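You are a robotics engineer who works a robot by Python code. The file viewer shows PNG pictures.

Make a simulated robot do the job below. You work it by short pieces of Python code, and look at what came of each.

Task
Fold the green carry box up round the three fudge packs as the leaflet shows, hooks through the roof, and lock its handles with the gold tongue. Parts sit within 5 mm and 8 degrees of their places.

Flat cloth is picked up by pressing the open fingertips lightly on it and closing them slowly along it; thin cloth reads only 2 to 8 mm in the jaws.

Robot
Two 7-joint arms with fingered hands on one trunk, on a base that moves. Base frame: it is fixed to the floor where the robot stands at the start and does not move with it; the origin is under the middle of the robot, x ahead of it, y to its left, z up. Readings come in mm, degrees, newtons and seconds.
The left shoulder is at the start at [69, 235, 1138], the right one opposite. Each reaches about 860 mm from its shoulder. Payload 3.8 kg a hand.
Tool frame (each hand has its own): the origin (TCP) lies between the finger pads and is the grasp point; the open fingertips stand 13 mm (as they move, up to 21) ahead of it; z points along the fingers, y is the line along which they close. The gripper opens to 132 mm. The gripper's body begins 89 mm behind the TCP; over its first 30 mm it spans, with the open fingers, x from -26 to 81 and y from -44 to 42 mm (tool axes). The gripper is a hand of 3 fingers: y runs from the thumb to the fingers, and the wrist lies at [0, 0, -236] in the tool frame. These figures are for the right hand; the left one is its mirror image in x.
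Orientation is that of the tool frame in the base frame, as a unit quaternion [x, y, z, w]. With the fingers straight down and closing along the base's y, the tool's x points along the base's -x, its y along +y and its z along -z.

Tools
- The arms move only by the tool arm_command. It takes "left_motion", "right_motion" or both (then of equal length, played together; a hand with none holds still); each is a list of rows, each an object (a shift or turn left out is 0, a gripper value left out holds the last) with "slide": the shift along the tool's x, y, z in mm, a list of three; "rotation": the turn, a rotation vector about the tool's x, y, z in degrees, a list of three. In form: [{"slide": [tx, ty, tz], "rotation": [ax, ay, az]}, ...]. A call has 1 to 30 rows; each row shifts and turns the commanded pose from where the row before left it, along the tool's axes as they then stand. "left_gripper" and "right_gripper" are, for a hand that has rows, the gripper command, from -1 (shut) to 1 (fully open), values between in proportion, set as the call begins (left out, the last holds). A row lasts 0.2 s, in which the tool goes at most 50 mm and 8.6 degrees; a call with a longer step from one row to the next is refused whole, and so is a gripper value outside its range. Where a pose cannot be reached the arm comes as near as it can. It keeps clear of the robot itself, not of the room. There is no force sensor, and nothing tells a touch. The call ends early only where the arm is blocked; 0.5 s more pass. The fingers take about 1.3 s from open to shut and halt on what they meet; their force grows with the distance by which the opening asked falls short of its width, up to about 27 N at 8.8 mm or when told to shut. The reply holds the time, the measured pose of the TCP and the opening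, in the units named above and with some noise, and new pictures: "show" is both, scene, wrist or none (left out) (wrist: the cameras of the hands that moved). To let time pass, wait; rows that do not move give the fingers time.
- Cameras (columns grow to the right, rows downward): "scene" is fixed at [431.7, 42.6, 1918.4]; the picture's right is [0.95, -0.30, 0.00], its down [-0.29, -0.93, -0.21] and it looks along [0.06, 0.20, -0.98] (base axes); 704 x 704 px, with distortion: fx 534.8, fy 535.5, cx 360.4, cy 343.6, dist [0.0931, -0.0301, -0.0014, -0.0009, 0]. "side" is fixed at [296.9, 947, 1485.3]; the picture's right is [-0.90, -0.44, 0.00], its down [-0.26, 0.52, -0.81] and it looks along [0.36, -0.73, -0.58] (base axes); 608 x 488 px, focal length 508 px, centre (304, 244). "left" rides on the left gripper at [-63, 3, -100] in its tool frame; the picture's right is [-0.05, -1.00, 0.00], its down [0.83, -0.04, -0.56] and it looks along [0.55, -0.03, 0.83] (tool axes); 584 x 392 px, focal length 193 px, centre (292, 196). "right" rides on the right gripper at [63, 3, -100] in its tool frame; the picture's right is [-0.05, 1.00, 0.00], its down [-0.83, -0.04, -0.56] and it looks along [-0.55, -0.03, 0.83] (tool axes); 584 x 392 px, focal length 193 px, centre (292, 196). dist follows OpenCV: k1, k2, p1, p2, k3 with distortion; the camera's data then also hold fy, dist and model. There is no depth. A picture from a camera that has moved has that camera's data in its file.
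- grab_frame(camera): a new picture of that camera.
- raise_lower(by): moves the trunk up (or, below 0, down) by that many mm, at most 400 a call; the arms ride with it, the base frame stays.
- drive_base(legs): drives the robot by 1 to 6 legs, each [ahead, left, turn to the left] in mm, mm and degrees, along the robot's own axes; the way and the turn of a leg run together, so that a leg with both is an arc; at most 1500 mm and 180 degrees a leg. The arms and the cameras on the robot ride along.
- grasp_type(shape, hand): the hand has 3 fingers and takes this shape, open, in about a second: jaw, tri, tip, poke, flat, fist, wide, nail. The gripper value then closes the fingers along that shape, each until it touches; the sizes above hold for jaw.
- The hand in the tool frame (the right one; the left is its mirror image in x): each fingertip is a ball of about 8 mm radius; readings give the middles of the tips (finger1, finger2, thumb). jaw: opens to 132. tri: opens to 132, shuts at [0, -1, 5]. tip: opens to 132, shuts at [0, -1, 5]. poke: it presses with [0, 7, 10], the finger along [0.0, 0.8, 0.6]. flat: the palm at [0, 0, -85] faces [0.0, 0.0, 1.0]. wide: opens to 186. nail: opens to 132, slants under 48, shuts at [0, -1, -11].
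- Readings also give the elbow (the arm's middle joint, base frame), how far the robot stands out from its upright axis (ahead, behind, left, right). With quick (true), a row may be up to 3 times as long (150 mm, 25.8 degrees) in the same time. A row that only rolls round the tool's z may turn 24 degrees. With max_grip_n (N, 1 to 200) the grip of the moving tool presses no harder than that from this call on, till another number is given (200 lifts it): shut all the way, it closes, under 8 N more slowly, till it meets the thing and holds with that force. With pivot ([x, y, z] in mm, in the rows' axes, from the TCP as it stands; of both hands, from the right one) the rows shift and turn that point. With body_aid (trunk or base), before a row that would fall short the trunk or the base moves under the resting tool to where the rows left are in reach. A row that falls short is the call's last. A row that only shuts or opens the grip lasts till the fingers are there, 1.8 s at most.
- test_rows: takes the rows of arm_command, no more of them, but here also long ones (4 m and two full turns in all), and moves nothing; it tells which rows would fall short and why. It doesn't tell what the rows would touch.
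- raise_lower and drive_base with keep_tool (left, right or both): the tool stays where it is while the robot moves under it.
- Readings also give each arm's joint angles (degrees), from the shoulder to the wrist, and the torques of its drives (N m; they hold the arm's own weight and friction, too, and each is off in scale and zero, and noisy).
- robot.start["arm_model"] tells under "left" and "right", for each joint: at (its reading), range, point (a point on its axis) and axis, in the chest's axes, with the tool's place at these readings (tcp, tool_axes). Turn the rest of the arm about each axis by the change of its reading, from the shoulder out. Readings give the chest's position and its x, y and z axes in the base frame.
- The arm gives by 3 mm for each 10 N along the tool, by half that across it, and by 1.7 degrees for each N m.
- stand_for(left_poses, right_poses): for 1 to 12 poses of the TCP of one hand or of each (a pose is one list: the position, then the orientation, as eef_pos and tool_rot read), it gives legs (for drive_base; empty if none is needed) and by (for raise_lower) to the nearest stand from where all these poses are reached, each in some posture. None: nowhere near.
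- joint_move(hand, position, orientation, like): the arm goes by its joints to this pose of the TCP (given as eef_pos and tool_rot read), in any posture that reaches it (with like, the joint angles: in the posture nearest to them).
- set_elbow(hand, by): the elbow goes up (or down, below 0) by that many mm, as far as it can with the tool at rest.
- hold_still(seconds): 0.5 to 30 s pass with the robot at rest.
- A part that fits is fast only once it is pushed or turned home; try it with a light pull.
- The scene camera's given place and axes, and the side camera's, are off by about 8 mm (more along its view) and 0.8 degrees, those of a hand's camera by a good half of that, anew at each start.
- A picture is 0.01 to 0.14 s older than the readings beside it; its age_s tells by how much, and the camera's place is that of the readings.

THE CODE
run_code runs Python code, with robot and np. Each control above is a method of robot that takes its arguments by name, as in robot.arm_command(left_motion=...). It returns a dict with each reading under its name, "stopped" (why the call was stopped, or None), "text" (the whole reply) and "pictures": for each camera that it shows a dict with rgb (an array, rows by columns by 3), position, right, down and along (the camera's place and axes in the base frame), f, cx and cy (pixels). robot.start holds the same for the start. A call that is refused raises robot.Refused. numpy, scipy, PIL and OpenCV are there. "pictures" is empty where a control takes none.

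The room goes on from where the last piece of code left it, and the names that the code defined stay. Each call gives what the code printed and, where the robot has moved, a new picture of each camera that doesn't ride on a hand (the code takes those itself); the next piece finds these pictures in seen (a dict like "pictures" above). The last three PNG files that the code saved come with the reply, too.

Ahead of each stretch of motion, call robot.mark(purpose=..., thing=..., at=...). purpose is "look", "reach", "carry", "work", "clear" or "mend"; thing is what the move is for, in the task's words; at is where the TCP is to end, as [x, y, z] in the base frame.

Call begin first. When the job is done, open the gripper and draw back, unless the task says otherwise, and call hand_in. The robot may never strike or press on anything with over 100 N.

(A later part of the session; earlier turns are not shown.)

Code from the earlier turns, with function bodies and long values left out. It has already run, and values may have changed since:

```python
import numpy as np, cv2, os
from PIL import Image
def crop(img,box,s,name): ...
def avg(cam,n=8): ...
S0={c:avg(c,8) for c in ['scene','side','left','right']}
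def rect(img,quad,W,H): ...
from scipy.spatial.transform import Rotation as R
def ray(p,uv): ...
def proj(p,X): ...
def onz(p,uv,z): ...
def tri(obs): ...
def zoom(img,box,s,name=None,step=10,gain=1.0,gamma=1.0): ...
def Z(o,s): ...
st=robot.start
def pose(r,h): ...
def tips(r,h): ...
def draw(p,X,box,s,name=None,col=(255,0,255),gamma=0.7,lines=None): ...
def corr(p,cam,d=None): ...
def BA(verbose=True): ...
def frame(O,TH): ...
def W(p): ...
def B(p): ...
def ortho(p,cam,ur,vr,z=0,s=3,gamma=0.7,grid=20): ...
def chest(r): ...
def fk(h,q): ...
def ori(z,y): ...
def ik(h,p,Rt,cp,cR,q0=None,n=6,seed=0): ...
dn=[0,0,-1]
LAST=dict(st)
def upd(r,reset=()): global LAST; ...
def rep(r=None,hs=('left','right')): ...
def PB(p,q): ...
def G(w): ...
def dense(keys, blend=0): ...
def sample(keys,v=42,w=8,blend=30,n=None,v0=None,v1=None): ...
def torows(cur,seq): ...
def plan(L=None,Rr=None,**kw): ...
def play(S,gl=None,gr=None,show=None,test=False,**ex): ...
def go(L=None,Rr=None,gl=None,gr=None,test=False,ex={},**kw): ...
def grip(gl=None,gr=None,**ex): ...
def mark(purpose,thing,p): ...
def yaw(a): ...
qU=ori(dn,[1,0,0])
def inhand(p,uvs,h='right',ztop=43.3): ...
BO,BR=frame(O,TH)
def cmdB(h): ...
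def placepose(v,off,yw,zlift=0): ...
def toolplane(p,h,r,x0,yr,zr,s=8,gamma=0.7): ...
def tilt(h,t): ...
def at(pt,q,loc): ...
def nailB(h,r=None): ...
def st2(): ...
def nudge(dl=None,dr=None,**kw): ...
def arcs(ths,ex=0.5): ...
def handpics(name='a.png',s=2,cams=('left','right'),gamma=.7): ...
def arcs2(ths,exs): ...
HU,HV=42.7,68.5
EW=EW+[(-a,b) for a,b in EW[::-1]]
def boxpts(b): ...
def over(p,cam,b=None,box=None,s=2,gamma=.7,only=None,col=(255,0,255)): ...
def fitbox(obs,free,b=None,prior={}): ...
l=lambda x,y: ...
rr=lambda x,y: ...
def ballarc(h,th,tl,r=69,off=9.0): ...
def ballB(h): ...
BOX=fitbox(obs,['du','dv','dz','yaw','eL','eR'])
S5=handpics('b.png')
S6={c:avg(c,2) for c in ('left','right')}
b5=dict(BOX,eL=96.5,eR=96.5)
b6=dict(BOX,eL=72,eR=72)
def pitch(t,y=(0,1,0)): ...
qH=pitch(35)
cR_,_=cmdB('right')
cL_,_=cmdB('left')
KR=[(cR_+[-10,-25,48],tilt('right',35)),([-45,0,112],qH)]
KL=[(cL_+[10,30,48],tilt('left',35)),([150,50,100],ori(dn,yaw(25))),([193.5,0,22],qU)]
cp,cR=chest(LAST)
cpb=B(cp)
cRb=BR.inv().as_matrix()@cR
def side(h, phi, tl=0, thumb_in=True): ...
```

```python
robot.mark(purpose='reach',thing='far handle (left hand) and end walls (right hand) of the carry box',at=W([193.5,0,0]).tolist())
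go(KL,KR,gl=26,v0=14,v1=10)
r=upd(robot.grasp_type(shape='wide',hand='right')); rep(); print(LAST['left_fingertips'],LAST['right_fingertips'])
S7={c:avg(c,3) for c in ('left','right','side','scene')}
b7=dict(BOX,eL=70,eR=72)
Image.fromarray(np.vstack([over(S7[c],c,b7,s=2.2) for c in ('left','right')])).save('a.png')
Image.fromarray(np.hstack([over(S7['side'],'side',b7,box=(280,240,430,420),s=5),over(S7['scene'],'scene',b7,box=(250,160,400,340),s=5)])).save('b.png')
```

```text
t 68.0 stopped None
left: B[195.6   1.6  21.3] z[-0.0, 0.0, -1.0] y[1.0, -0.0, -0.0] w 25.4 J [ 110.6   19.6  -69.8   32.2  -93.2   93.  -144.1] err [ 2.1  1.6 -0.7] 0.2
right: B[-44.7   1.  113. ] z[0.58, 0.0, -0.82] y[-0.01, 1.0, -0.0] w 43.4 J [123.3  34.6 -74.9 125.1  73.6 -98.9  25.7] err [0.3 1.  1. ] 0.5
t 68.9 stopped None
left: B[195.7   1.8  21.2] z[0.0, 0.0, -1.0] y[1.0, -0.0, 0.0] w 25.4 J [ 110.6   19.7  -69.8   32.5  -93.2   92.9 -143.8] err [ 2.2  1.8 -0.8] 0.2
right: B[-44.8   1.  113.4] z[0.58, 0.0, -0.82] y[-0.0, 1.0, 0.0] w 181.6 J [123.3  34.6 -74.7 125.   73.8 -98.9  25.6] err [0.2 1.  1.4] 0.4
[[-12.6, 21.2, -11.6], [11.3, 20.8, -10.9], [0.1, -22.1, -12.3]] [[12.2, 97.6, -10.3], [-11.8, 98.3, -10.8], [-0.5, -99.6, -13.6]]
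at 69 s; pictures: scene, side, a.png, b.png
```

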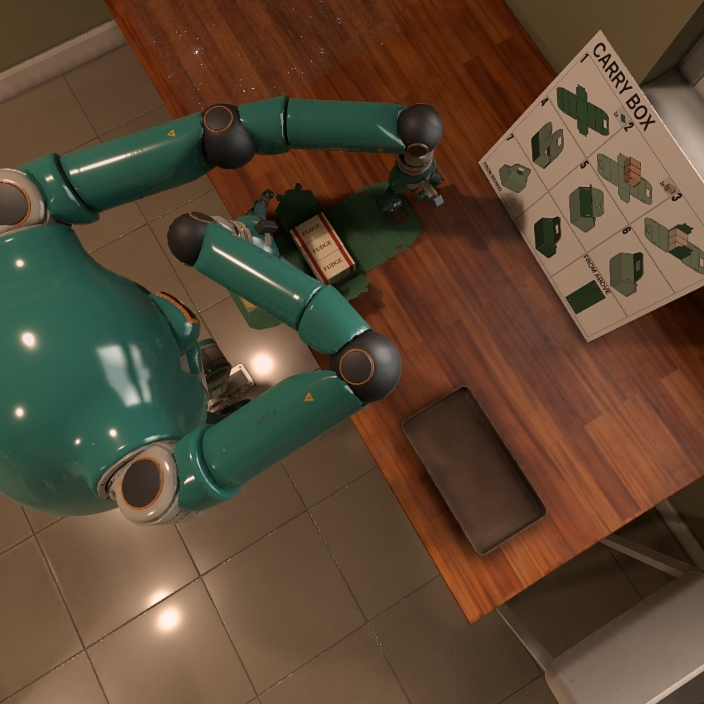

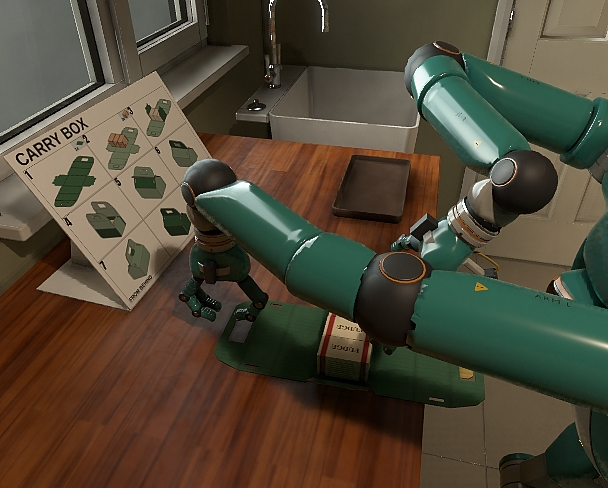

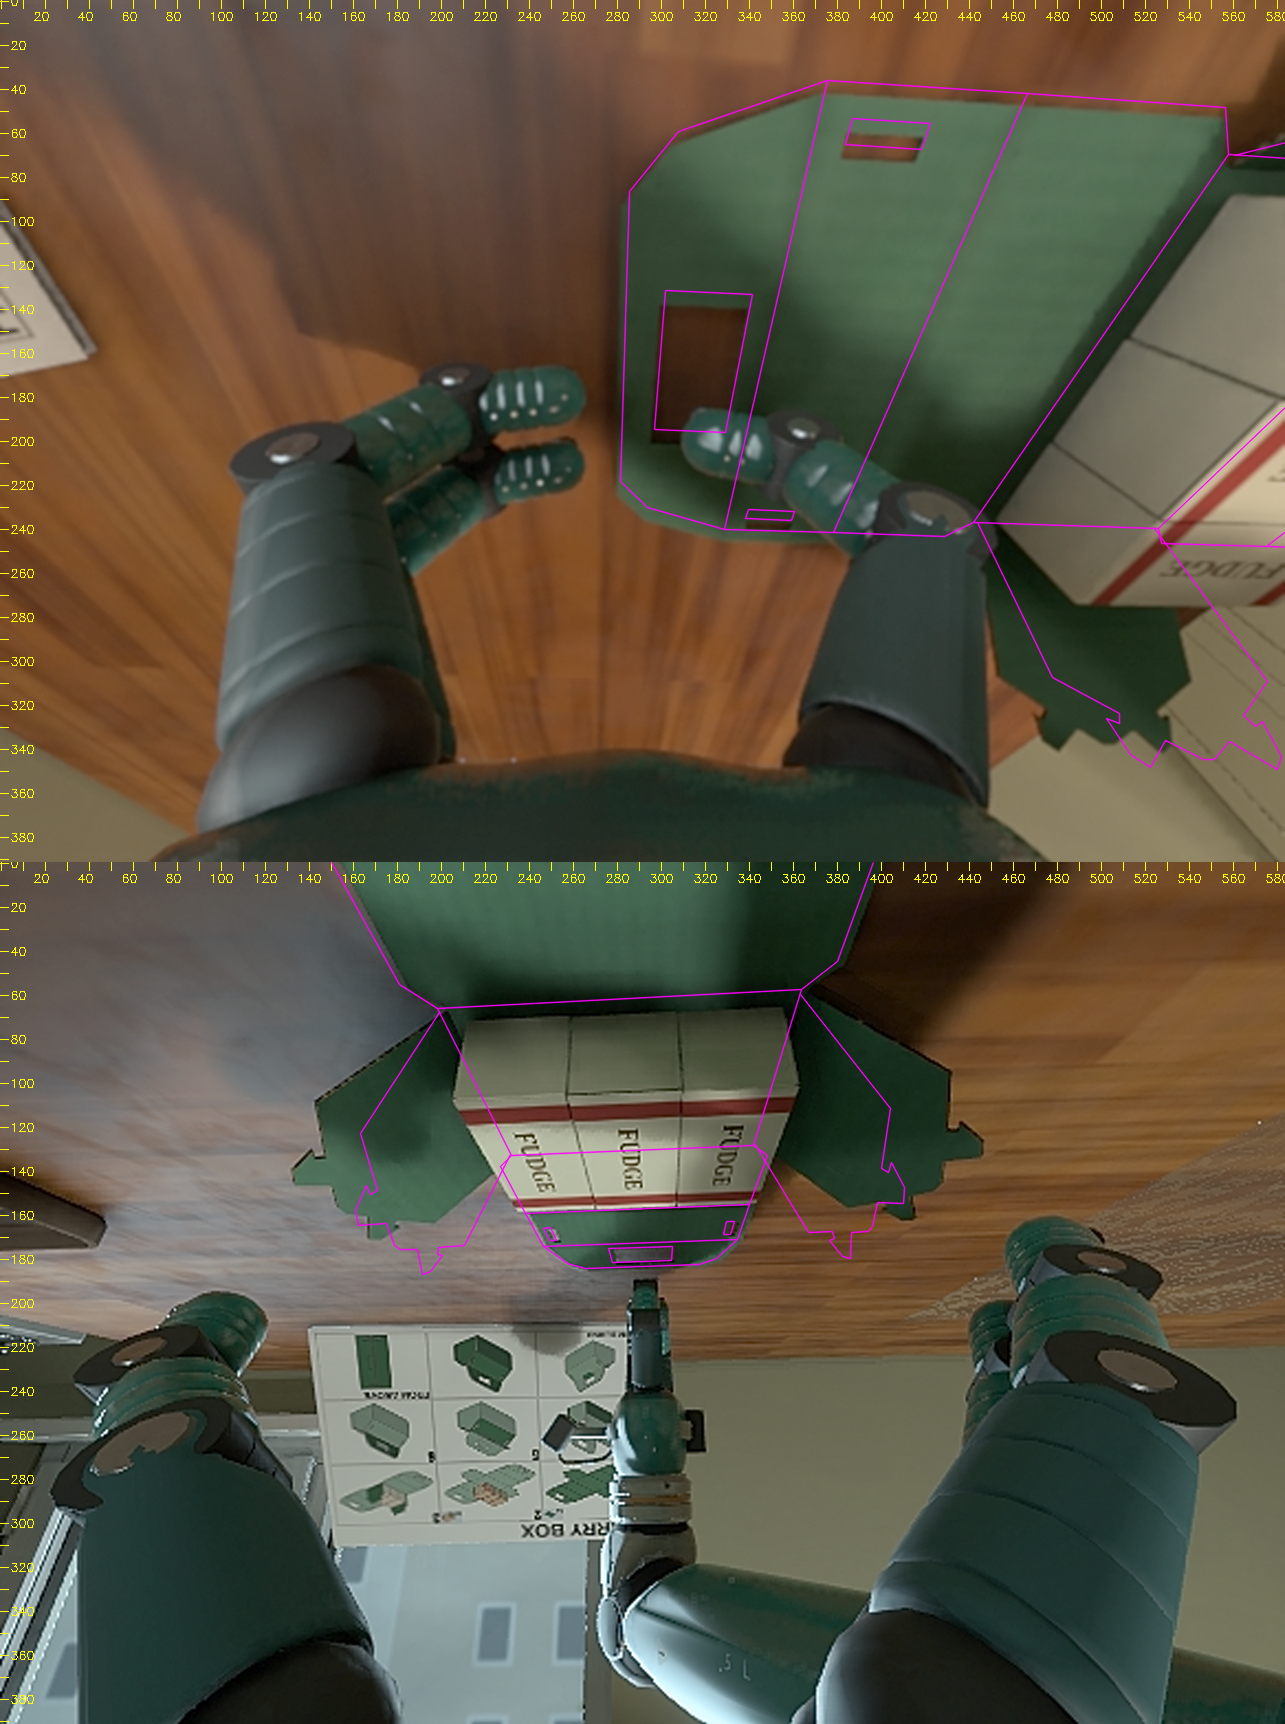

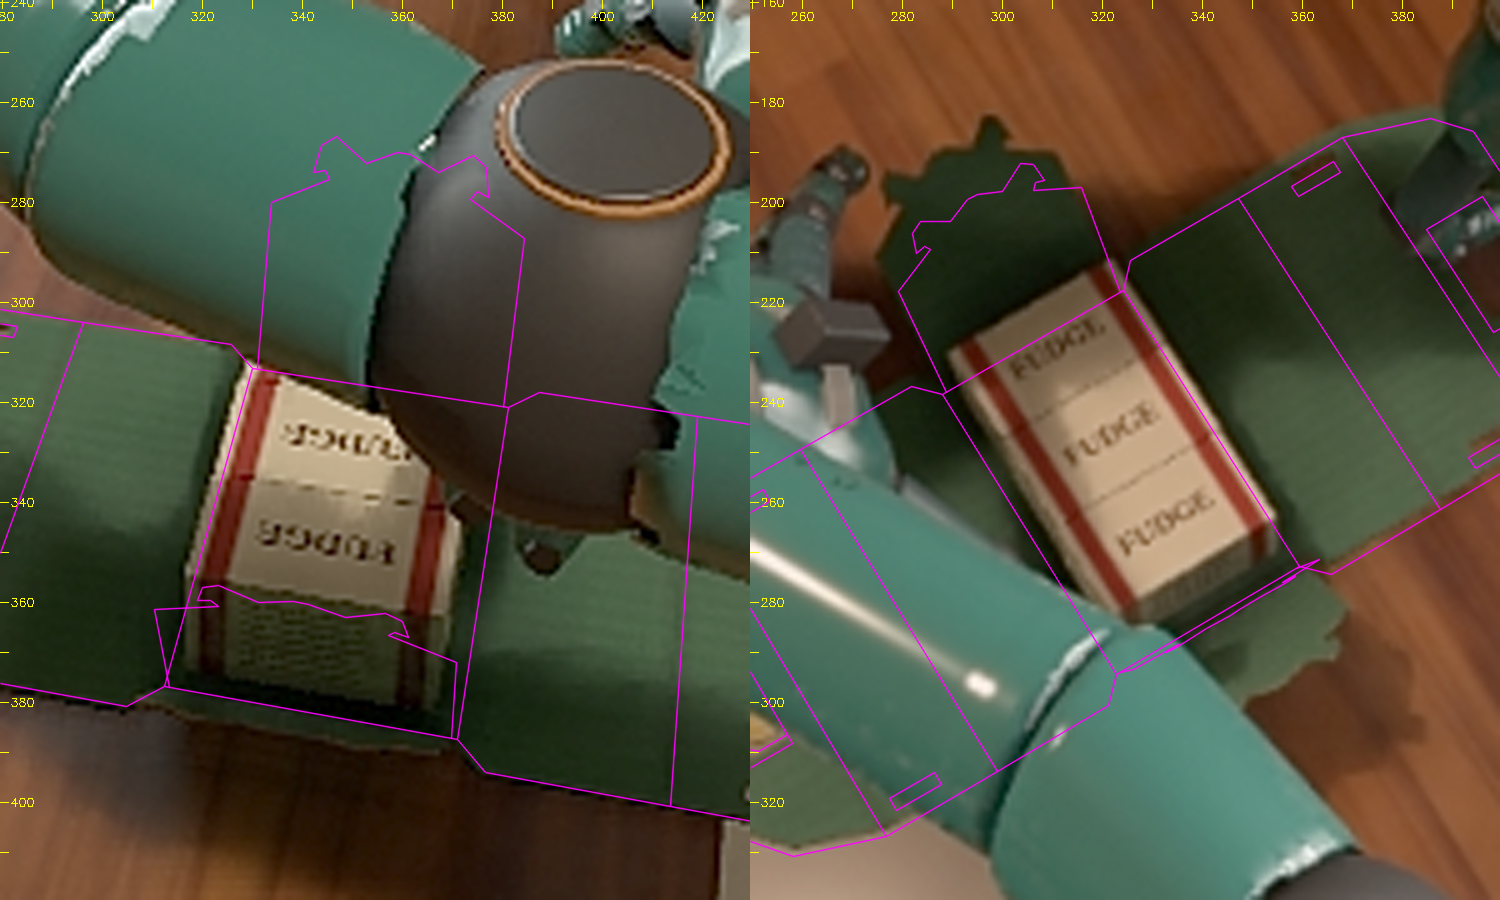

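```python
l=lambda x,y:(x/2.2,y/2.2); rr=lambda x,y:(x/2.2,(y-862.4)/2.2)
obs=[('right',S7['right'],'eR',16,rr(315,1102)),('right',S7['right'],'eR',11,rr(292,1173)),('right',S7['right'],'floor',0,rr(436,1009)),('right',S7['right'],'eL',16,rr(951,1070)),('right',S7['right'],'eL',11,rr(983,1142)),('right',S7['right'],'floor',1,rr(806,989)),('right',S7['right'],'eR',1,rr(430,1222)),('right',S7['right'],'eL',1,rr(862,1208)),
('left',S7['left'],'eL',1,l(997,676)),('left',S7['left'],'eL',16,l(1190,682)),('left',S7['left'],'oF',3,l(746,308)),('left',S7['left'],'oF',2,l(661,304)),('left',S7['left'],'hF',5,l(820,94))]
BOX.update(eL=50,eR=50)
BOX=fitbox(obs,['du','dv','dz','yaw','eL','eR'])
Image.fromarray(np.vstack([over(S7[c],c,s=2.2) for c in ('left','right')])).save('a.png')
Image.fromarray(ortho(S7['left'],'left',(100,240),(-90,90),s=6,z=-2)).save('b.png')
```

```text
{'du': -1.1, 'dv': 0.8, 'dz': -3.0, 'yaw': 0.7, 'eL': 46.7, 'eR': 44.2} res [-2.8  0.8 -1.2  3.5  3.2  0.2  0.3  1.   0.   5.1  0.4 -1.3 -0.5  0.2 -5.  -0.4  0.2 -1.5 -1.6 -2.9  1.3 -0.3  1.2  0.1 -0.6  3.2]
at 69 s; pictures: a.png, b.png
```

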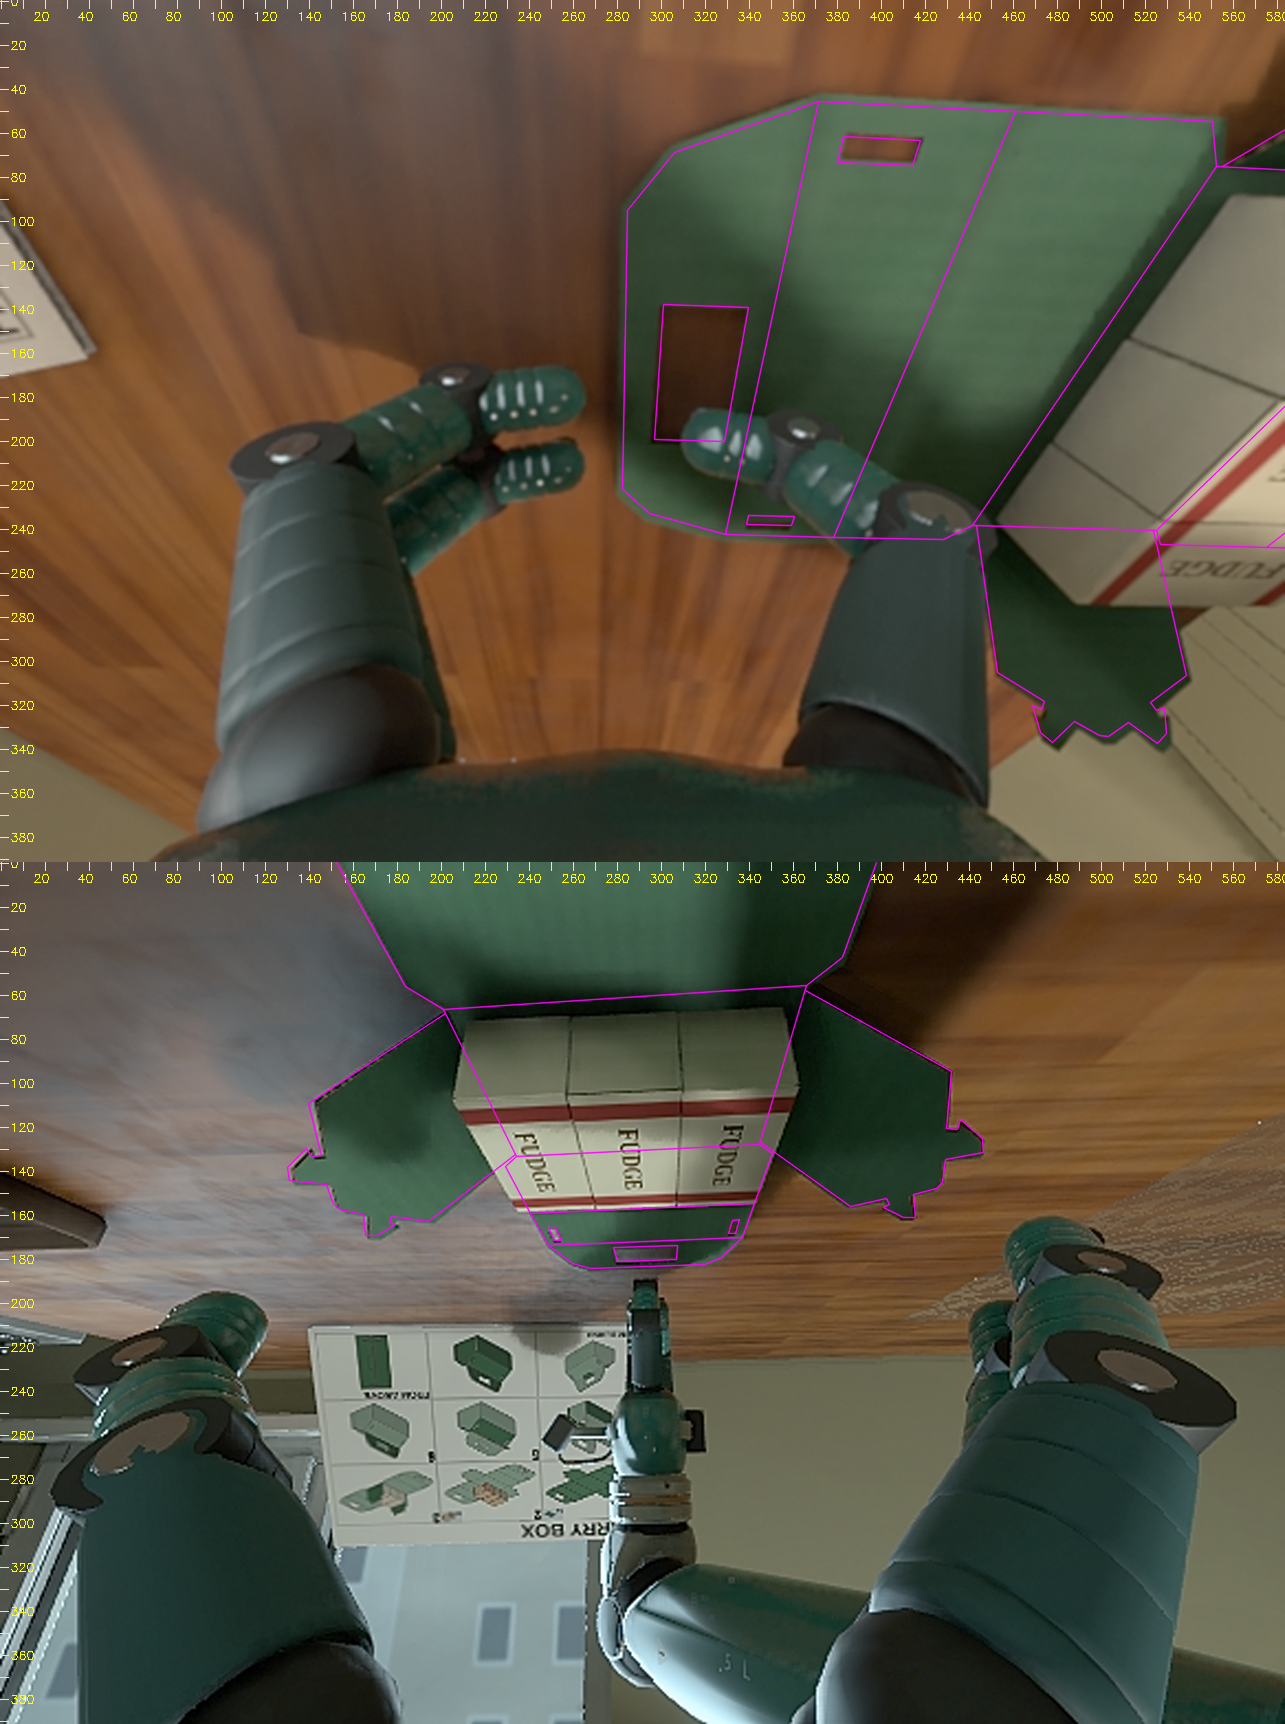

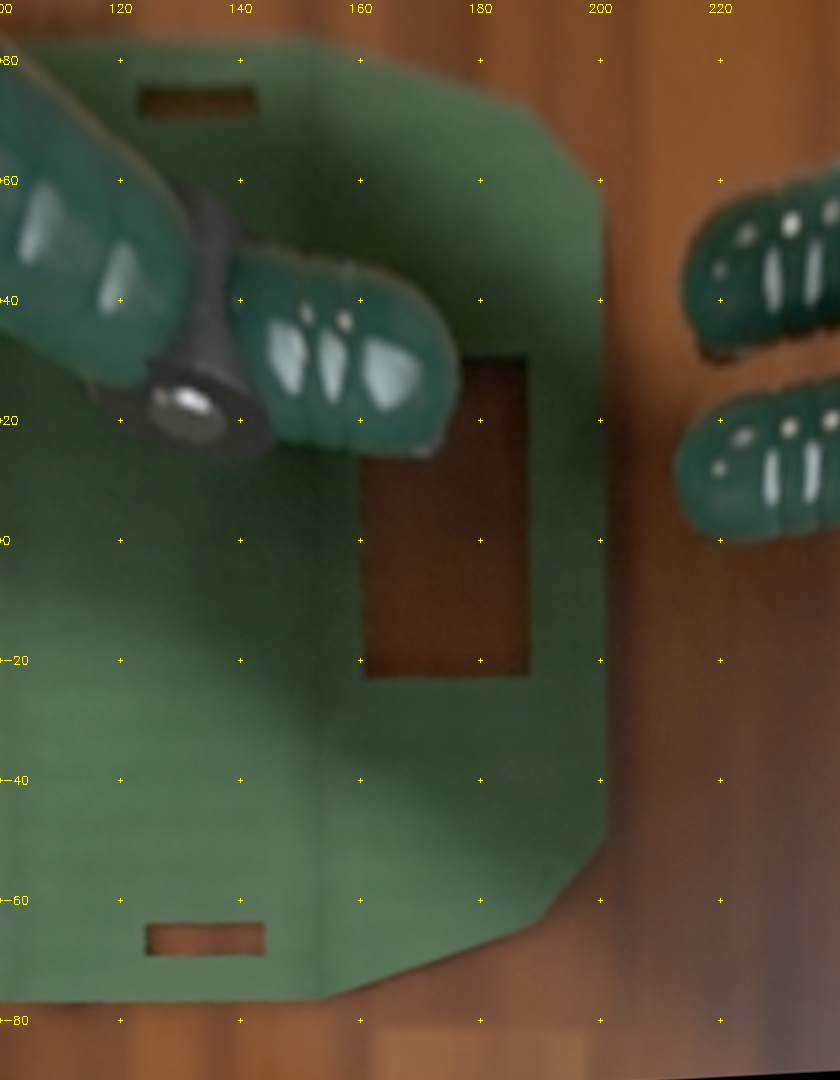

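```python
Image.fromarray(np.hstack([toolplane(S7['right'],'right',LAST,9,(-125,-5),(-100,20),s=6),toolplane(S7['right'],'right',LAST,21,(5,125),(-100,20),s=6)])).save('a.png')
zoom(S7['right']['rgb'],(135,205,295,315),8,'b.png')
```

```text
at 69 s; pictures: a.png, b.png
```

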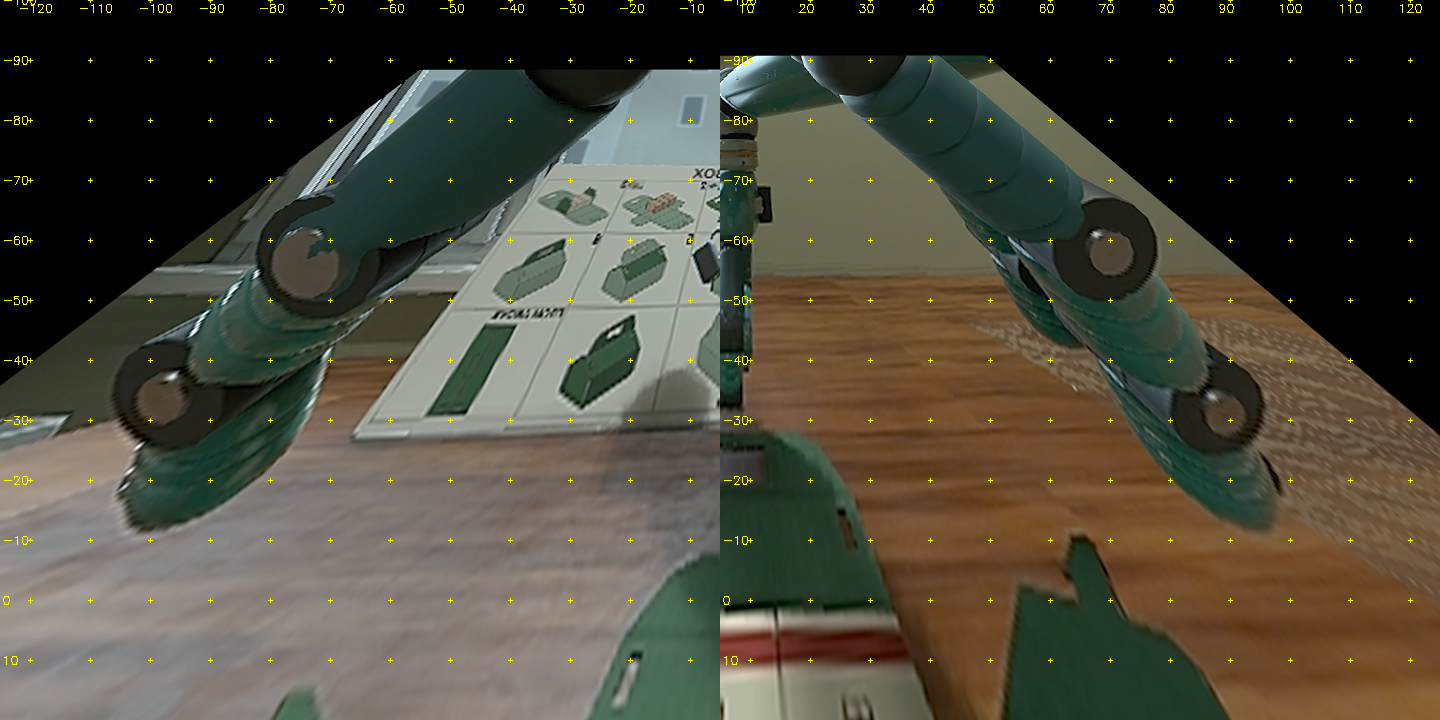

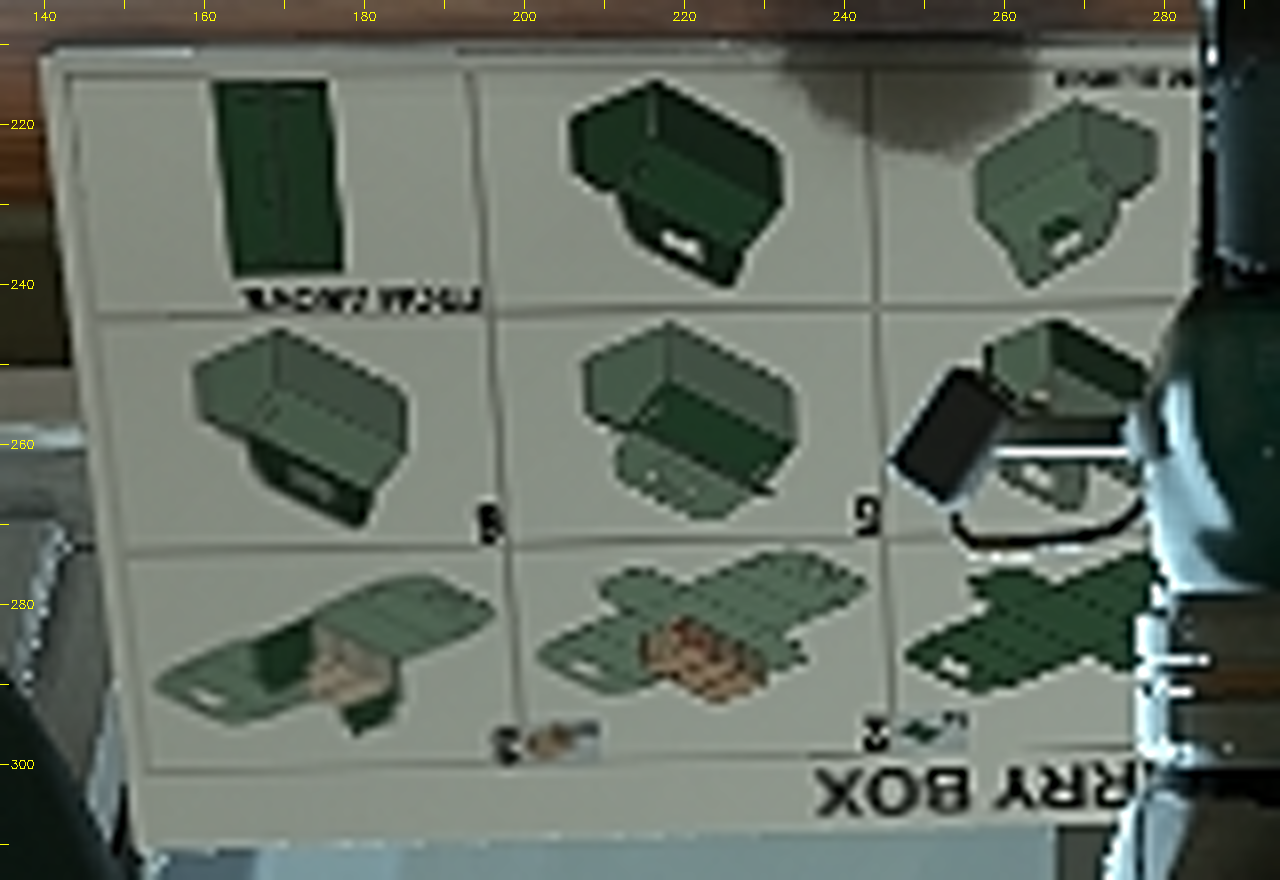

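```python
from matplotlib.path import Path as MP
def digits(w):
    t=(w-132)/(181.6-132); t=np.clip(t,-.3,1)
    F=np.array([(28,-95),(62,-47),(73,-16),(74.5,5)])*(1-t)+np.array([(28,-95),(71,-58),(91,-32),(98,-11)])*t
    Tm=np.array([(-28,-95),(-63,-46),(-75,-15),(-75,4)])*(1-t)+np.array([(-28,-95),(-73,-57),(-95,-33),(-99.6,-13.6)])*t
    out=[];lab=[]
    for x,C,nm in ((12,F,'f1'),(-12,F,'f2'),(0,Tm,'th')):
        for i in range(3):
            for a in np.linspace(0,1,9)[1:]:
                y,z=C[i]*(1-a)+C[i+1]*a; out.append((x,y,z)); lab.append(f'{nm}.{i+a:.1f}')
    return np.array(out),lab
EWp=np.array(EW,float); mp=MP(EWp)
def d2poly(Q,poly,path):
    A=poly;Bq=np.roll(poly,-1,0); d=Bq-A
    t=np.clip(((Q[:,None]-A)*d).sum(2)/np.maximum((d*d).sum(1),1e-9),0,1); D=np.linalg.norm(Q[:,None]-(A+t[...,None]*d),axis=2).min(1)
    D[path.contains_points(Q)]=0; return D
def wallgap(P,s,th,b):
    t=np.radians(th); v=s*(P[:,1]-b['dv'])-HV; z=P[:,2]-b['dz']
    r=v*np.cos(t)+z*np.sin(t); n=v*np.sin(t)-z*np.cos(t)
    D=np.hypot(d2poly(np.stack([P[:,0]-b['du'],r],1),EWp,mp),n); i=D.argmin(); return D[i]-9.1,n[i]/D[i],i
def simwalls(seq,ws,rest=(46.5,44.5),every=3):
    th=list(rest)
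    for k,((p,q),w) in enumerate(zip(seq,ws)):
        D,lab=digits(w); P=p+q.apply(D); msg=''
        for j,s in enumerate((1,-1)):
            g,c,i=wallgap(P,s,th[j],BOX)
            if g<0 and c>0:
                while g<0 and th[j]<110: th[j]+=.25; g,c,i=wallgap(P,s,th[j],BOX)
            elif g>0.3:
                while th[j]>rest[j] and wallgap(P,s,th[j]-.25,BOX)[0]>0: th[j]-=.25
                g,c,i=wallgap(P,s,th[j],BOX)
            msg+=f' | th {th[j]:.0f} gap {g:.1f} c {c:.2f} {lab[i]}'
        if k%every==0 or k==len(seq)-1: print(k,p,round(w),'minz',round(P[:,2].min()-8.3),msg)
def hq(t,roll=0,yw=0):
    return R.from_euler('z',yw,degrees=True)*R.from_euler('x',roll,degrees=True)*pitch(t)
THB=np.array([0,-99.6,-13.6]); F2=np.array([-12,98,-11])
def tharc(th,r,u,off=9.3):
    t=np.radians(th); return [u,0.8-(HV+r*np.cos(t)+off*np.sin(t)),-2+r*np.sin(t)-off*np.cos(t)]
KS=[cmdB('right'),
 at([-38,-146,72],hq(35,14,12),THB),
 at([-30,-138,36],hq(35,14,12),THB),
 at(tharc(50,66,-30),hq(35,12,12),THB),
 at(tharc(70,64,-30),hq(35,3,11),THB),
 at(tharc(92,62,-30),hq(35,-7,9),THB),
 at(tharc(92,60,-30),hq(35,-9.5,4.5),THB),
 at(tharc(80,58,-30),hq(35,-5,4),THB),
 at(tharc(70,56,-33),hq(35,0,2),THB)]
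seq=sample(KS,v=4,w=2,blend=6); simwalls(seq,[181.6]*len(seq),every=2)
print([ (k[0]+k[1].apply(F2)).round() for k in KS])
```

```text
Traceback (most recent call last):
  File "code42", line 2, in <module>
    from matplotlib.path import Path as MP
ModuleNotFoundError: No module named 'matplotlib'
at 69 s; pictures: none, as the robot has not moved
```

```python
def digits(w):
    t=(w-132)/(181.6-132); t=np.clip(t,-.3,1)
    F=np.array([(28,-95),(62,-47),(73,-16),(74.5,5)])*(1-t)+np.array([(28,-95),(71,-58),(91,-32),(98,-11)])*t
    Tm=np.array([(-28,-95),(-63,-46),(-75,-15),(-75,4)])*(1-t)+np.array([(-28,-95),(-73,-57),(-95,-33),(-99.6,-13.6)])*t
    out=[];lab=[]
    for x,C,nm in ((12,F,'f1'),(-12,F,'f2'),(0,Tm,'th')):
        for i in range(3):
            for a in np.linspace(0,1,9)[1:]:
                y,z=C[i]*(1-a)+C[i+1]*a; out.append((x,y,z)); lab.append(f'{nm}.{i+a:.1f}')
    return np.array(out),lab
EWp=np.array(EW,float)
def inpoly(Q,A):
    Bq=np.roll(A,-1,0); y=Q[:,1:2]; x=Q[:,0:1]; dy=Bq[:,1]-A[:,1]; dy=np.where(dy==0,1e-9,dy)
    return (((A[:,1]>y)!=(Bq[:,1]>y))&(x<(Bq[:,0]-A[:,0])*(y-A[:,1])/dy+A[:,0])).sum(1)%2==1
def d2poly(Q,A):
    d=np.roll(A,-1,0)-A
    t=np.clip(((Q[:,None]-A)*d).sum(2)/np.maximum((d*d).sum(1),1e-9),0,1); D=np.linalg.norm(Q[:,None]-(A+t[...,None]*d),axis=2).min(1)
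    D[inpoly(Q,A)]=0; return D
def wallgap(P,s,th,b):
    t=np.radians(th); v=s*(P[:,1]-b['dv'])-HV; z=P[:,2]-b['dz']
    r=v*np.cos(t)+z*np.sin(t); n=v*np.sin(t)-z*np.cos(t)
    D=np.hypot(d2poly(np.stack([P[:,0]-b['du'],r],1),EWp),n); i=D.argmin(); return D[i]-9.1,n[i]/D[i],i
def simwalls(seq,ws,rest=(46.5,44.5),every=3,th0=None):
    th=list(th0 or rest)
    for k,((p,q),w) in enumerate(zip(seq,ws)):
        D,lab=digits(w); P=p+q.apply(D); msg=''
        for j,s in enumerate((1,-1)):
            g,c,i=wallgap(P,s,th[j],BOX)
            if g<0 and c>0:
                while g<0 and th[j]<110: th[j]+=.25; g,c,i=wallgap(P,s,th[j],BOX)
            elif g>0.3:
                while th[j]>rest[j] and wallgap(P,s,th[j]-.25,BOX)[0]>0: th[j]-=.25
                g,c,i=wallgap(P,s,th[j],BOX)
            msg+=f' | th {th[j]:.0f} gap {g:.1f} c {c:.2f} {lab[i]}'
        if k%every==0 or k==len(seq)-1: print(k,p,round(w),'minz',round(P[:,2].min()-8.3),msg)
    return th
def hq(t,roll=0,yw=0):
    return R.from_euler('z',yw,degrees=True)*R.from_euler('x',roll,degrees=True)*pitch(t)
THB=np.array([0,-99.6,-13.6]); F2=np.array([-12,98,-11])
def tharc(th,r,u,off=9.3):
    t=np.radians(th); return [u,0.8-(HV+r*np.cos(t)+off*np.sin(t)),-2+r*np.sin(t)-off*np.cos(t)]
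KS=[cmdB('right'),
 at([-38,-146,72],hq(35,14,12),THB),
 at([-30,-138,36],hq(35,14,12),THB),
 at(tharc(50,66,-30),hq(35,12,12),THB),
 at(tharc(70,64,-30),hq(35,3,11),THB),
 at(tharc(92,62,-30),hq(35,-7,9),THB),
 at(tharc(92,60,-30),hq(35,-9.5,4.5),THB),
 at(tharc(80,58,-30),hq(35,-5,4),THB),
 at(tharc(70,56,-33),hq(35,0,2),THB)]
seq=sample(KS,v=4,w=2,blend=6); simwalls(seq,[181.6]*len(seq),every=2)
print([ (k[0]+k[1].apply(F2)).round() for k in KS])
```

```text
0 [-45.4  -3.4 110.1] 182 minz 106  | th 46 gap 65.4 c -0.84 f1.3.0 | th 44 gap 63.9 c -0.85 th.3.0
2 [-46.3 -10.2 106.2] 182 minz 104  | th 46 gap 70.4 c -0.85 f1.3.0 | th 44 gap 54.6 c -0.82 th.3.0
4 [-47.2 -17.  102.4] 182 minz 96  | th 46 gap 75.1 c -0.87 f1.3.0 | th 44 gap 45.6 c -0.77 th.3.0
6 [-48.  -23.8  98.5] 182 minz 89  | th 46 gap 79.4 c -0.89 f1.3.0 | th 44 gap 37.2 c -0.69 th.3.0
8 [-48.9 -30.6  94.7] 182 minz 82  | th 46 gap 84.3 c -0.90 f1.3.0 | th 44 gap 29.6 c -0.57 th.3.0
10 [-49.8 -37.4  90.8] 182 minz 74  | th 46 gap 89.9 c -0.91 f1.3.0 | th 44 gap 23.4 c -0.38 th.3.0
12 [-50.6 -44.   86.7] 182 minz 67  | th 46 gap 95.8 c -0.91 f1.3.0 | th 44 gap 18.8 c -0.10 th.3.0
14 [-49.7 -45.9  79.6] 182 minz 58  | th 46 gap 93.9 c -0.91 f1.3.0 | th 44 gap 13.9 c 0.20 th.3.0
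16 [-48.1 -44.3  72.1] 182 minz 50  | th 46 gap 87.4 c -0.90 f1.3.0 | th 44 gap 9.5 c 0.47 th.3.0
18 [-46.4 -42.6  64.6] 182 minz 43  | th 46 gap 80.9 c -0.90 f1.3.0 | th 44 gap 7.4 c 0.78 th.3.0
20 [-44.7 -40.9  57.1] 182 minz 35  | th 46 gap 74.5 c -0.89 f1.3.0 | th 44 gap 7.8 c 0.86 th.2.8
22 [-43.2 -37.4  50.6] 182 minz 29  | th 46 gap 67.4 c -0.88 f1.3.0 | th 44 gap 6.9 c 0.78 th.2.4
24 [-43.1 -29.6  50.7] 182 minz 31  | th 46 gap 61.6 c -0.86 f1.3.0 | th 44 gap 1.2 c 0.71 th.2.5
26 [-43.1 -21.9  51.8] 182 minz 33  | th 46 gap 56.3 c -0.96 f2.3.0 | th 50 gap 0.3 c 0.86 th.2.6
28 [-42.7 -14.   51.6] 182 minz 37  | th 46 gap 47.8 c -0.94 f2.3.0 | th 56 gap 0.2 c 0.75 th.2.5
30 [-42.1  -6.3  50.4] 182 minz 42  | th 46 gap 36.7 c -0.91 f2.3.0 | th 64 gap 0.2 c 0.86 th.2.6
32 [-41.3   1.3  48.5] 182 minz 46  | th 46 gap 25.8 c -0.85 f2.3.0 | th 71 gap 0.1 c 0.97 th.2.8
34 [-40.2   8.3  45.2] 182 minz 39  | th 46 gap 15.0 c -0.73 f2.3.0 | th 78 gap 0.2 c 0.91 th.2.6
36 [-38.9  15.1  41.4] 182 minz 29  | th 46 gap 5.9 c -0.38 f2.3.0 | th 85 gap 0.1 c 0.93 th.2.6
38 [-37.   21.3  37.2] 182 minz 19  | th 46 gap 2.5 c 0.53 f2.3.0 | th 92 gap 0.1 c 1.00 th.2.8
40 [-32.1  21.8  32.8] 182 minz 12  | th 48 gap 0.1 c 0.67 f2.2.5 | th 93 gap 0.1 c 0.96 th.2.6
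42 [-29.4  16.4  32.4] 182 minz 14  | th 58 gap 0.2 c 0.78 f2.2.2 | th 88 gap 0.1 c 0.96 th.2.5
44 [-29.    9.6  34.4] 182 minz 22  | th 66 gap 0.2 c 0.87 f2.2.4 | th 81 gap 0.2 c 0.92 th.2.4
46 [-28.7   4.2  36.3] 182 minz 30  | th 72 gap 0.2 c 0.71 f2.2.4 | th 75 gap 0.2 c 0.94 th.2.4
[array([-41.,  98., 128.]), array([-67.,  43., 124.]), array([-59.,  51.,  88.]), array([-59.,  73.,  88.]), array([-56.,  97.,  70.]), array([-50., 121.,  41.]), array([-34., 121.,  30.]), array([-32., 111.,  41.]), array([-29., 102.,  52.])]
at 69 s; pictures: none, as the robot has not moved
```

```python
KS=[cmdB('right'),
 at([-44,-142,70],hq(35,4,11),THB),
 at([-32,-132,32],hq(35,2,11),THB),
 at(tharc(50,58,-31),hq(35,1,11),THB),
 at(tharc(70,57,-31),hq(35,-2,11),THB),
 at(tharc(92,56,-31),hq(35,-7,9),THB),
 at(tharc(92,55,-31),hq(35,-8,4),THB),
 at(tharc(80,56,-31),hq(35,-3,2.5),THB),
 ([-28,0,42],hq(35,0,0))]
seq=sample(KS,v=4,w=2,blend=8); th=simwalls(seq,[181.6]*len(seq),every=2)
s2=[(np.array([-28,0,42])+np.array([-0.7,0,17])*a,qH) for a in np.linspace(0,1,12)]
simwalls(s2,np.maximum(181.6-np.arange(12)*9,137),every=1,th0=th)
KS=[(np.array(p,float),q) for p,q in KS]
S=plan(None,KS[1:],v=14,w=4,blend=8,v1=6); play(S,test=True)
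```

```text
0 [-45.7  -2.7 109.1] 182 minz 103  | th 46 gap 63.3 c -0.83 f1.3.0 | th 44 gap 64.7 c -0.86 th.3.0
2 [-47.   -8.  103.3] 182 minz 98  | th 46 gap 64.2 c -0.83 f1.3.0 | th 44 gap 56.7 c -0.83 th.3.0
4 [-48.3 -13.3  97.5] 182 minz 93  | th 46 gap 63.6 c -0.85 f1.3.0 | th 44 gap 49.0 c -0.79 th.3.0
6 [-49.6 -18.6  91.7] 182 minz 89  | th 46 gap 63.5 c -0.86 f1.3.0 | th 44 gap 41.5 c -0.74 th.3.0
8 [-50.9 -23.9  85.9] 182 minz 84  | th 46 gap 64.5 c -0.87 f1.3.0 | th 44 gap 34.5 c -0.66 th.3.0
10 [-52.2 -29.2  80.1] 182 minz 78  | th 46 gap 66.5 c -0.86 f1.3.0 | th 44 gap 28.2 c -0.55 th.3.0
12 [-53.5 -34.5  74.2] 182 minz 71  | th 46 gap 68.1 c -0.95 f2.3.0 | th 44 gap 23.0 c -0.38 th.3.0
14 [-54.6 -39.4  68.1] 182 minz 64  | th 46 gap 69.2 c -0.94 f2.3.0 | th 44 gap 18.7 c -0.14 th.3.0
16 [-53.8 -40.8  60.4] 182 minz 57  | th 46 gap 65.3 c -0.93 f2.3.0 | th 44 gap 14.0 c 0.11 th.3.0
18 [-51.7 -39.2  52.9] 182 minz 50  | th 46 gap 58.1 c -0.93 f2.3.0 | th 44 gap 9.2 c 0.34 th.3.0
20 [-49.5 -37.4  45.4] 182 minz 43  | th 46 gap 50.9 c -0.93 f2.3.0 | th 44 gap 6.3 c 0.64 th.3.0
22 [-47.4 -35.6  37.9] 182 minz 36  | th 46 gap 43.7 c -0.92 f2.3.0 | th 44 gap 6.3 c 0.67 th.2.8
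24 [-45.2 -33.8  30.5] 182 minz 28  | th 46 gap 36.4 c -0.92 f2.3.0 | th 44 gap 6.6 c 0.68 th.2.5
26 [-43.4 -28.4  25.5] 182 minz 22  | th 46 gap 28.3 c -0.90 f2.3.0 | th 44 gap 3.8 c 0.76 th.2.5
28 [-42.8 -20.5  26. ] 182 minz 22  | th 46 gap 22.8 c -0.87 f2.3.0 | th 48 gap 0.2 c 0.71 th.2.4
30 [-42.5 -12.7  27.6] 182 minz 23  | th 46 gap 18.3 c -0.82 f2.3.0 | th 57 gap 0.1 c 0.85 th.2.2
32 [-42.3  -5.2  30.3] 182 minz 23  | th 46 gap 13.9 c -0.74 f2.3.0 | th 66 gap 0.2 c 0.88 th.2.2
34 [-42.    2.4  32.6] 182 minz 23  | th 46 gap 9.7 c -0.59 f2.3.0 | th 74 gap 0.3 c 0.97 th.2.4
36 [-40.9  10.3  32.8] 182 minz 20  | th 46 gap 4.0 c -0.21 f2.3.0 | th 82 gap 0.2 c 0.95 th.2.4
38 [-39.4  18.1  31.7] 182 minz 15  | th 46 gap 2.9 c 0.52 f2.3.0 | th 89 gap 0.0 c 0.94 th.2.4
40 [-35.1  22.4  30. ] 182 minz 11  | th 46 gap 1.1 c 0.64 f2.2.6 | th 94 gap 0.0 c 1.00 th.2.5
42 [-29.8  20.3  29.9] 182 minz 12  | th 53 gap 0.1 c 0.73 f2.2.2 | th 92 gap 0.1 c 0.95 th.2.4
44 [-28.1  13.9  34.2] 182 minz 22  | th 62 gap 0.1 c 0.81 f2.2.4 | th 85 gap 0.1 c 0.95 th.2.4
46 [-27.7   7.   38.2] 182 minz 29  | th 70 gap 0.2 c 0.74 f2.2.2 | th 78 gap 0.1 c 0.91 th.2.5
48 [-28.   0.  42.] 182 minz 36  | th 78 gap 0.2 c 0.85 f2.2.2 | th 70 gap 0.0 c 0.88 th.2.8
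0 [-28.   0.  42.] 182 minz 36  | th 78 gap 0.2 c 0.85 f2.2.2 | th 70 gap 0.0 c 0.88 th.2.8
1 [-28.1   0.   43.5] 173 minz 35  | th 82 gap 0.1 c 0.85 f2.2.1 | th 74 gap 0.2 c 0.95 th.2.6
2 [-28.1   0.   45.1] 164 minz 34  | th 85 gap 0.1 c 0.62 f2.1.9 | th 79 gap 0.1 c 0.97 th.2.5
3 [-28.2   0.   46.6] 155 minz 33  | th 88 gap 0.3 c 0.81 f2.1.9 | th 83 gap 0.2 c 0.99 th.2.4
4 [-28.3   0.   48.2] 146 minz 32  | th 91 gap 0.0 c 0.91 f2.1.9 | th 86 gap 0.2 c 0.99 th.2.2
5 [-28.3   0.   49.7] 137 minz 32  | th 94 gap 0.1 c 0.85 f2.1.8 | th 90 gap 0.1 c 1.00 th.2.2
6 [-28.4   0.   51.3] 137 minz 33  | th 94 gap 0.1 c 0.82 f2.1.8 | th 90 gap 0.1 c 1.00 th.2.2
7 [-28.4   0.   52.8] 137 minz 35  | th 94 gap 0.3 c 0.95 f2.1.9 | th 90 gap 0.1 c 1.00 th.2.4
8 [-28.5   0.   54.4] 137 minz 36  | th 93 gap 0.1 c 0.94 f2.1.9 | th 90 gap 0.1 c 1.00 th.2.4
9 [-28.6   0.   55.9] 137 minz 38  | th 93 gap 0.0 c 0.92 f2.1.9 | th 90 gap 0.2 c 1.00 th.2.5
10 [-28.6   0.   57.5] 137 minz 39  | th 93 gap 0.1 c 0.88 f2.1.9 | th 90 gap 0.2 c 0.99 th.2.5
11 [-28.7   0.   59. ] 137 minz 41  | th 92 gap 0.1 c 1.00 f1.2.5 | th 90 gap 0.2 c 1.00 th.2.6
16 rows; every row is in reach
right fingertips at the last pose, as now bent (base frame): [[416.0, 519.0, 949.0], [434.0, 525.0, 963.0], [469.0, 328.0, 959.0]]
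at 69 s; pictures: scene, side
```

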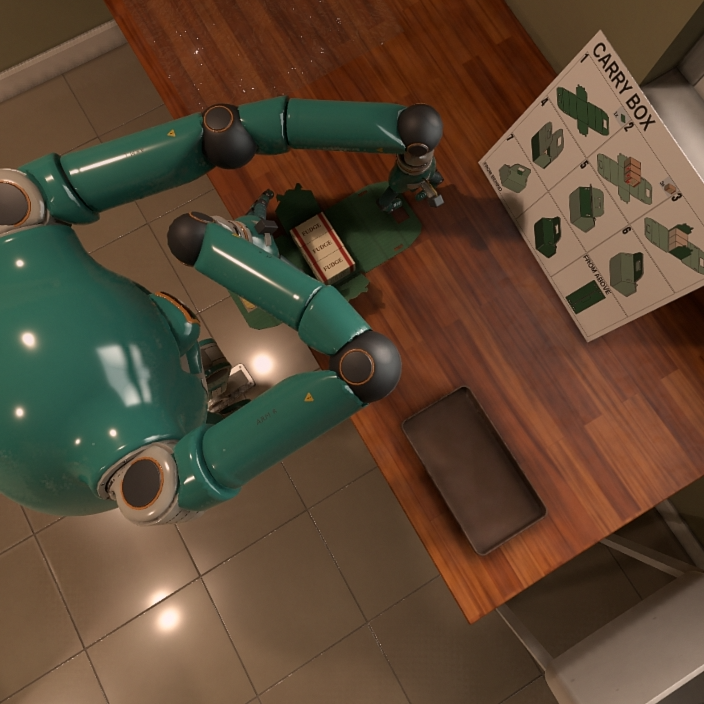

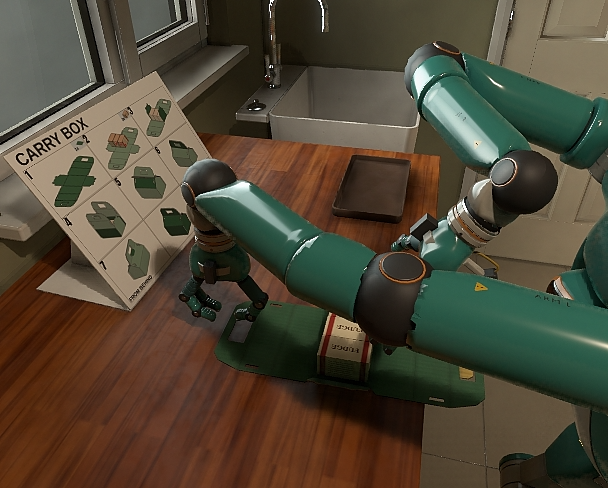

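```python
mark('work','end walls of the carry box',[-29,0,59])
K1=[at([-44,-143,70],hq(35,4,11),THB),
 at([-32,-133,32],hq(35,2,12),THB),
 at(tharc(50,58,-31),hq(35,1,12),THB),
 at(tharc(70,57,-31),hq(35,-2,12),THB),
 at(tharc(92,56,-31),hq(35,-7,11),THB)]
go(None,K1,v=14,w=4,blend=8,v1=6)
S8={c:avg(c,2) for c in ('left','right')}
b=dict(BOX,eR=92)
Image.fromarray(np.vstack([over(S8[c],c,b,s=2.2) for c in ('left','right')])).save('a.png')
```

```text
t 71.7 stopped None
right: B[-40.7  23.7  33.4] z[0.58, 0.01, -0.81] y[-0.19, 0.97, -0.13] w 185.3 J [118.3  27.4 -83.6 122.4  62.7 -95.8  17.8] err [1.3 1.6 2.3] 0.4
at 72 s; pictures: scene, side, a.png
```

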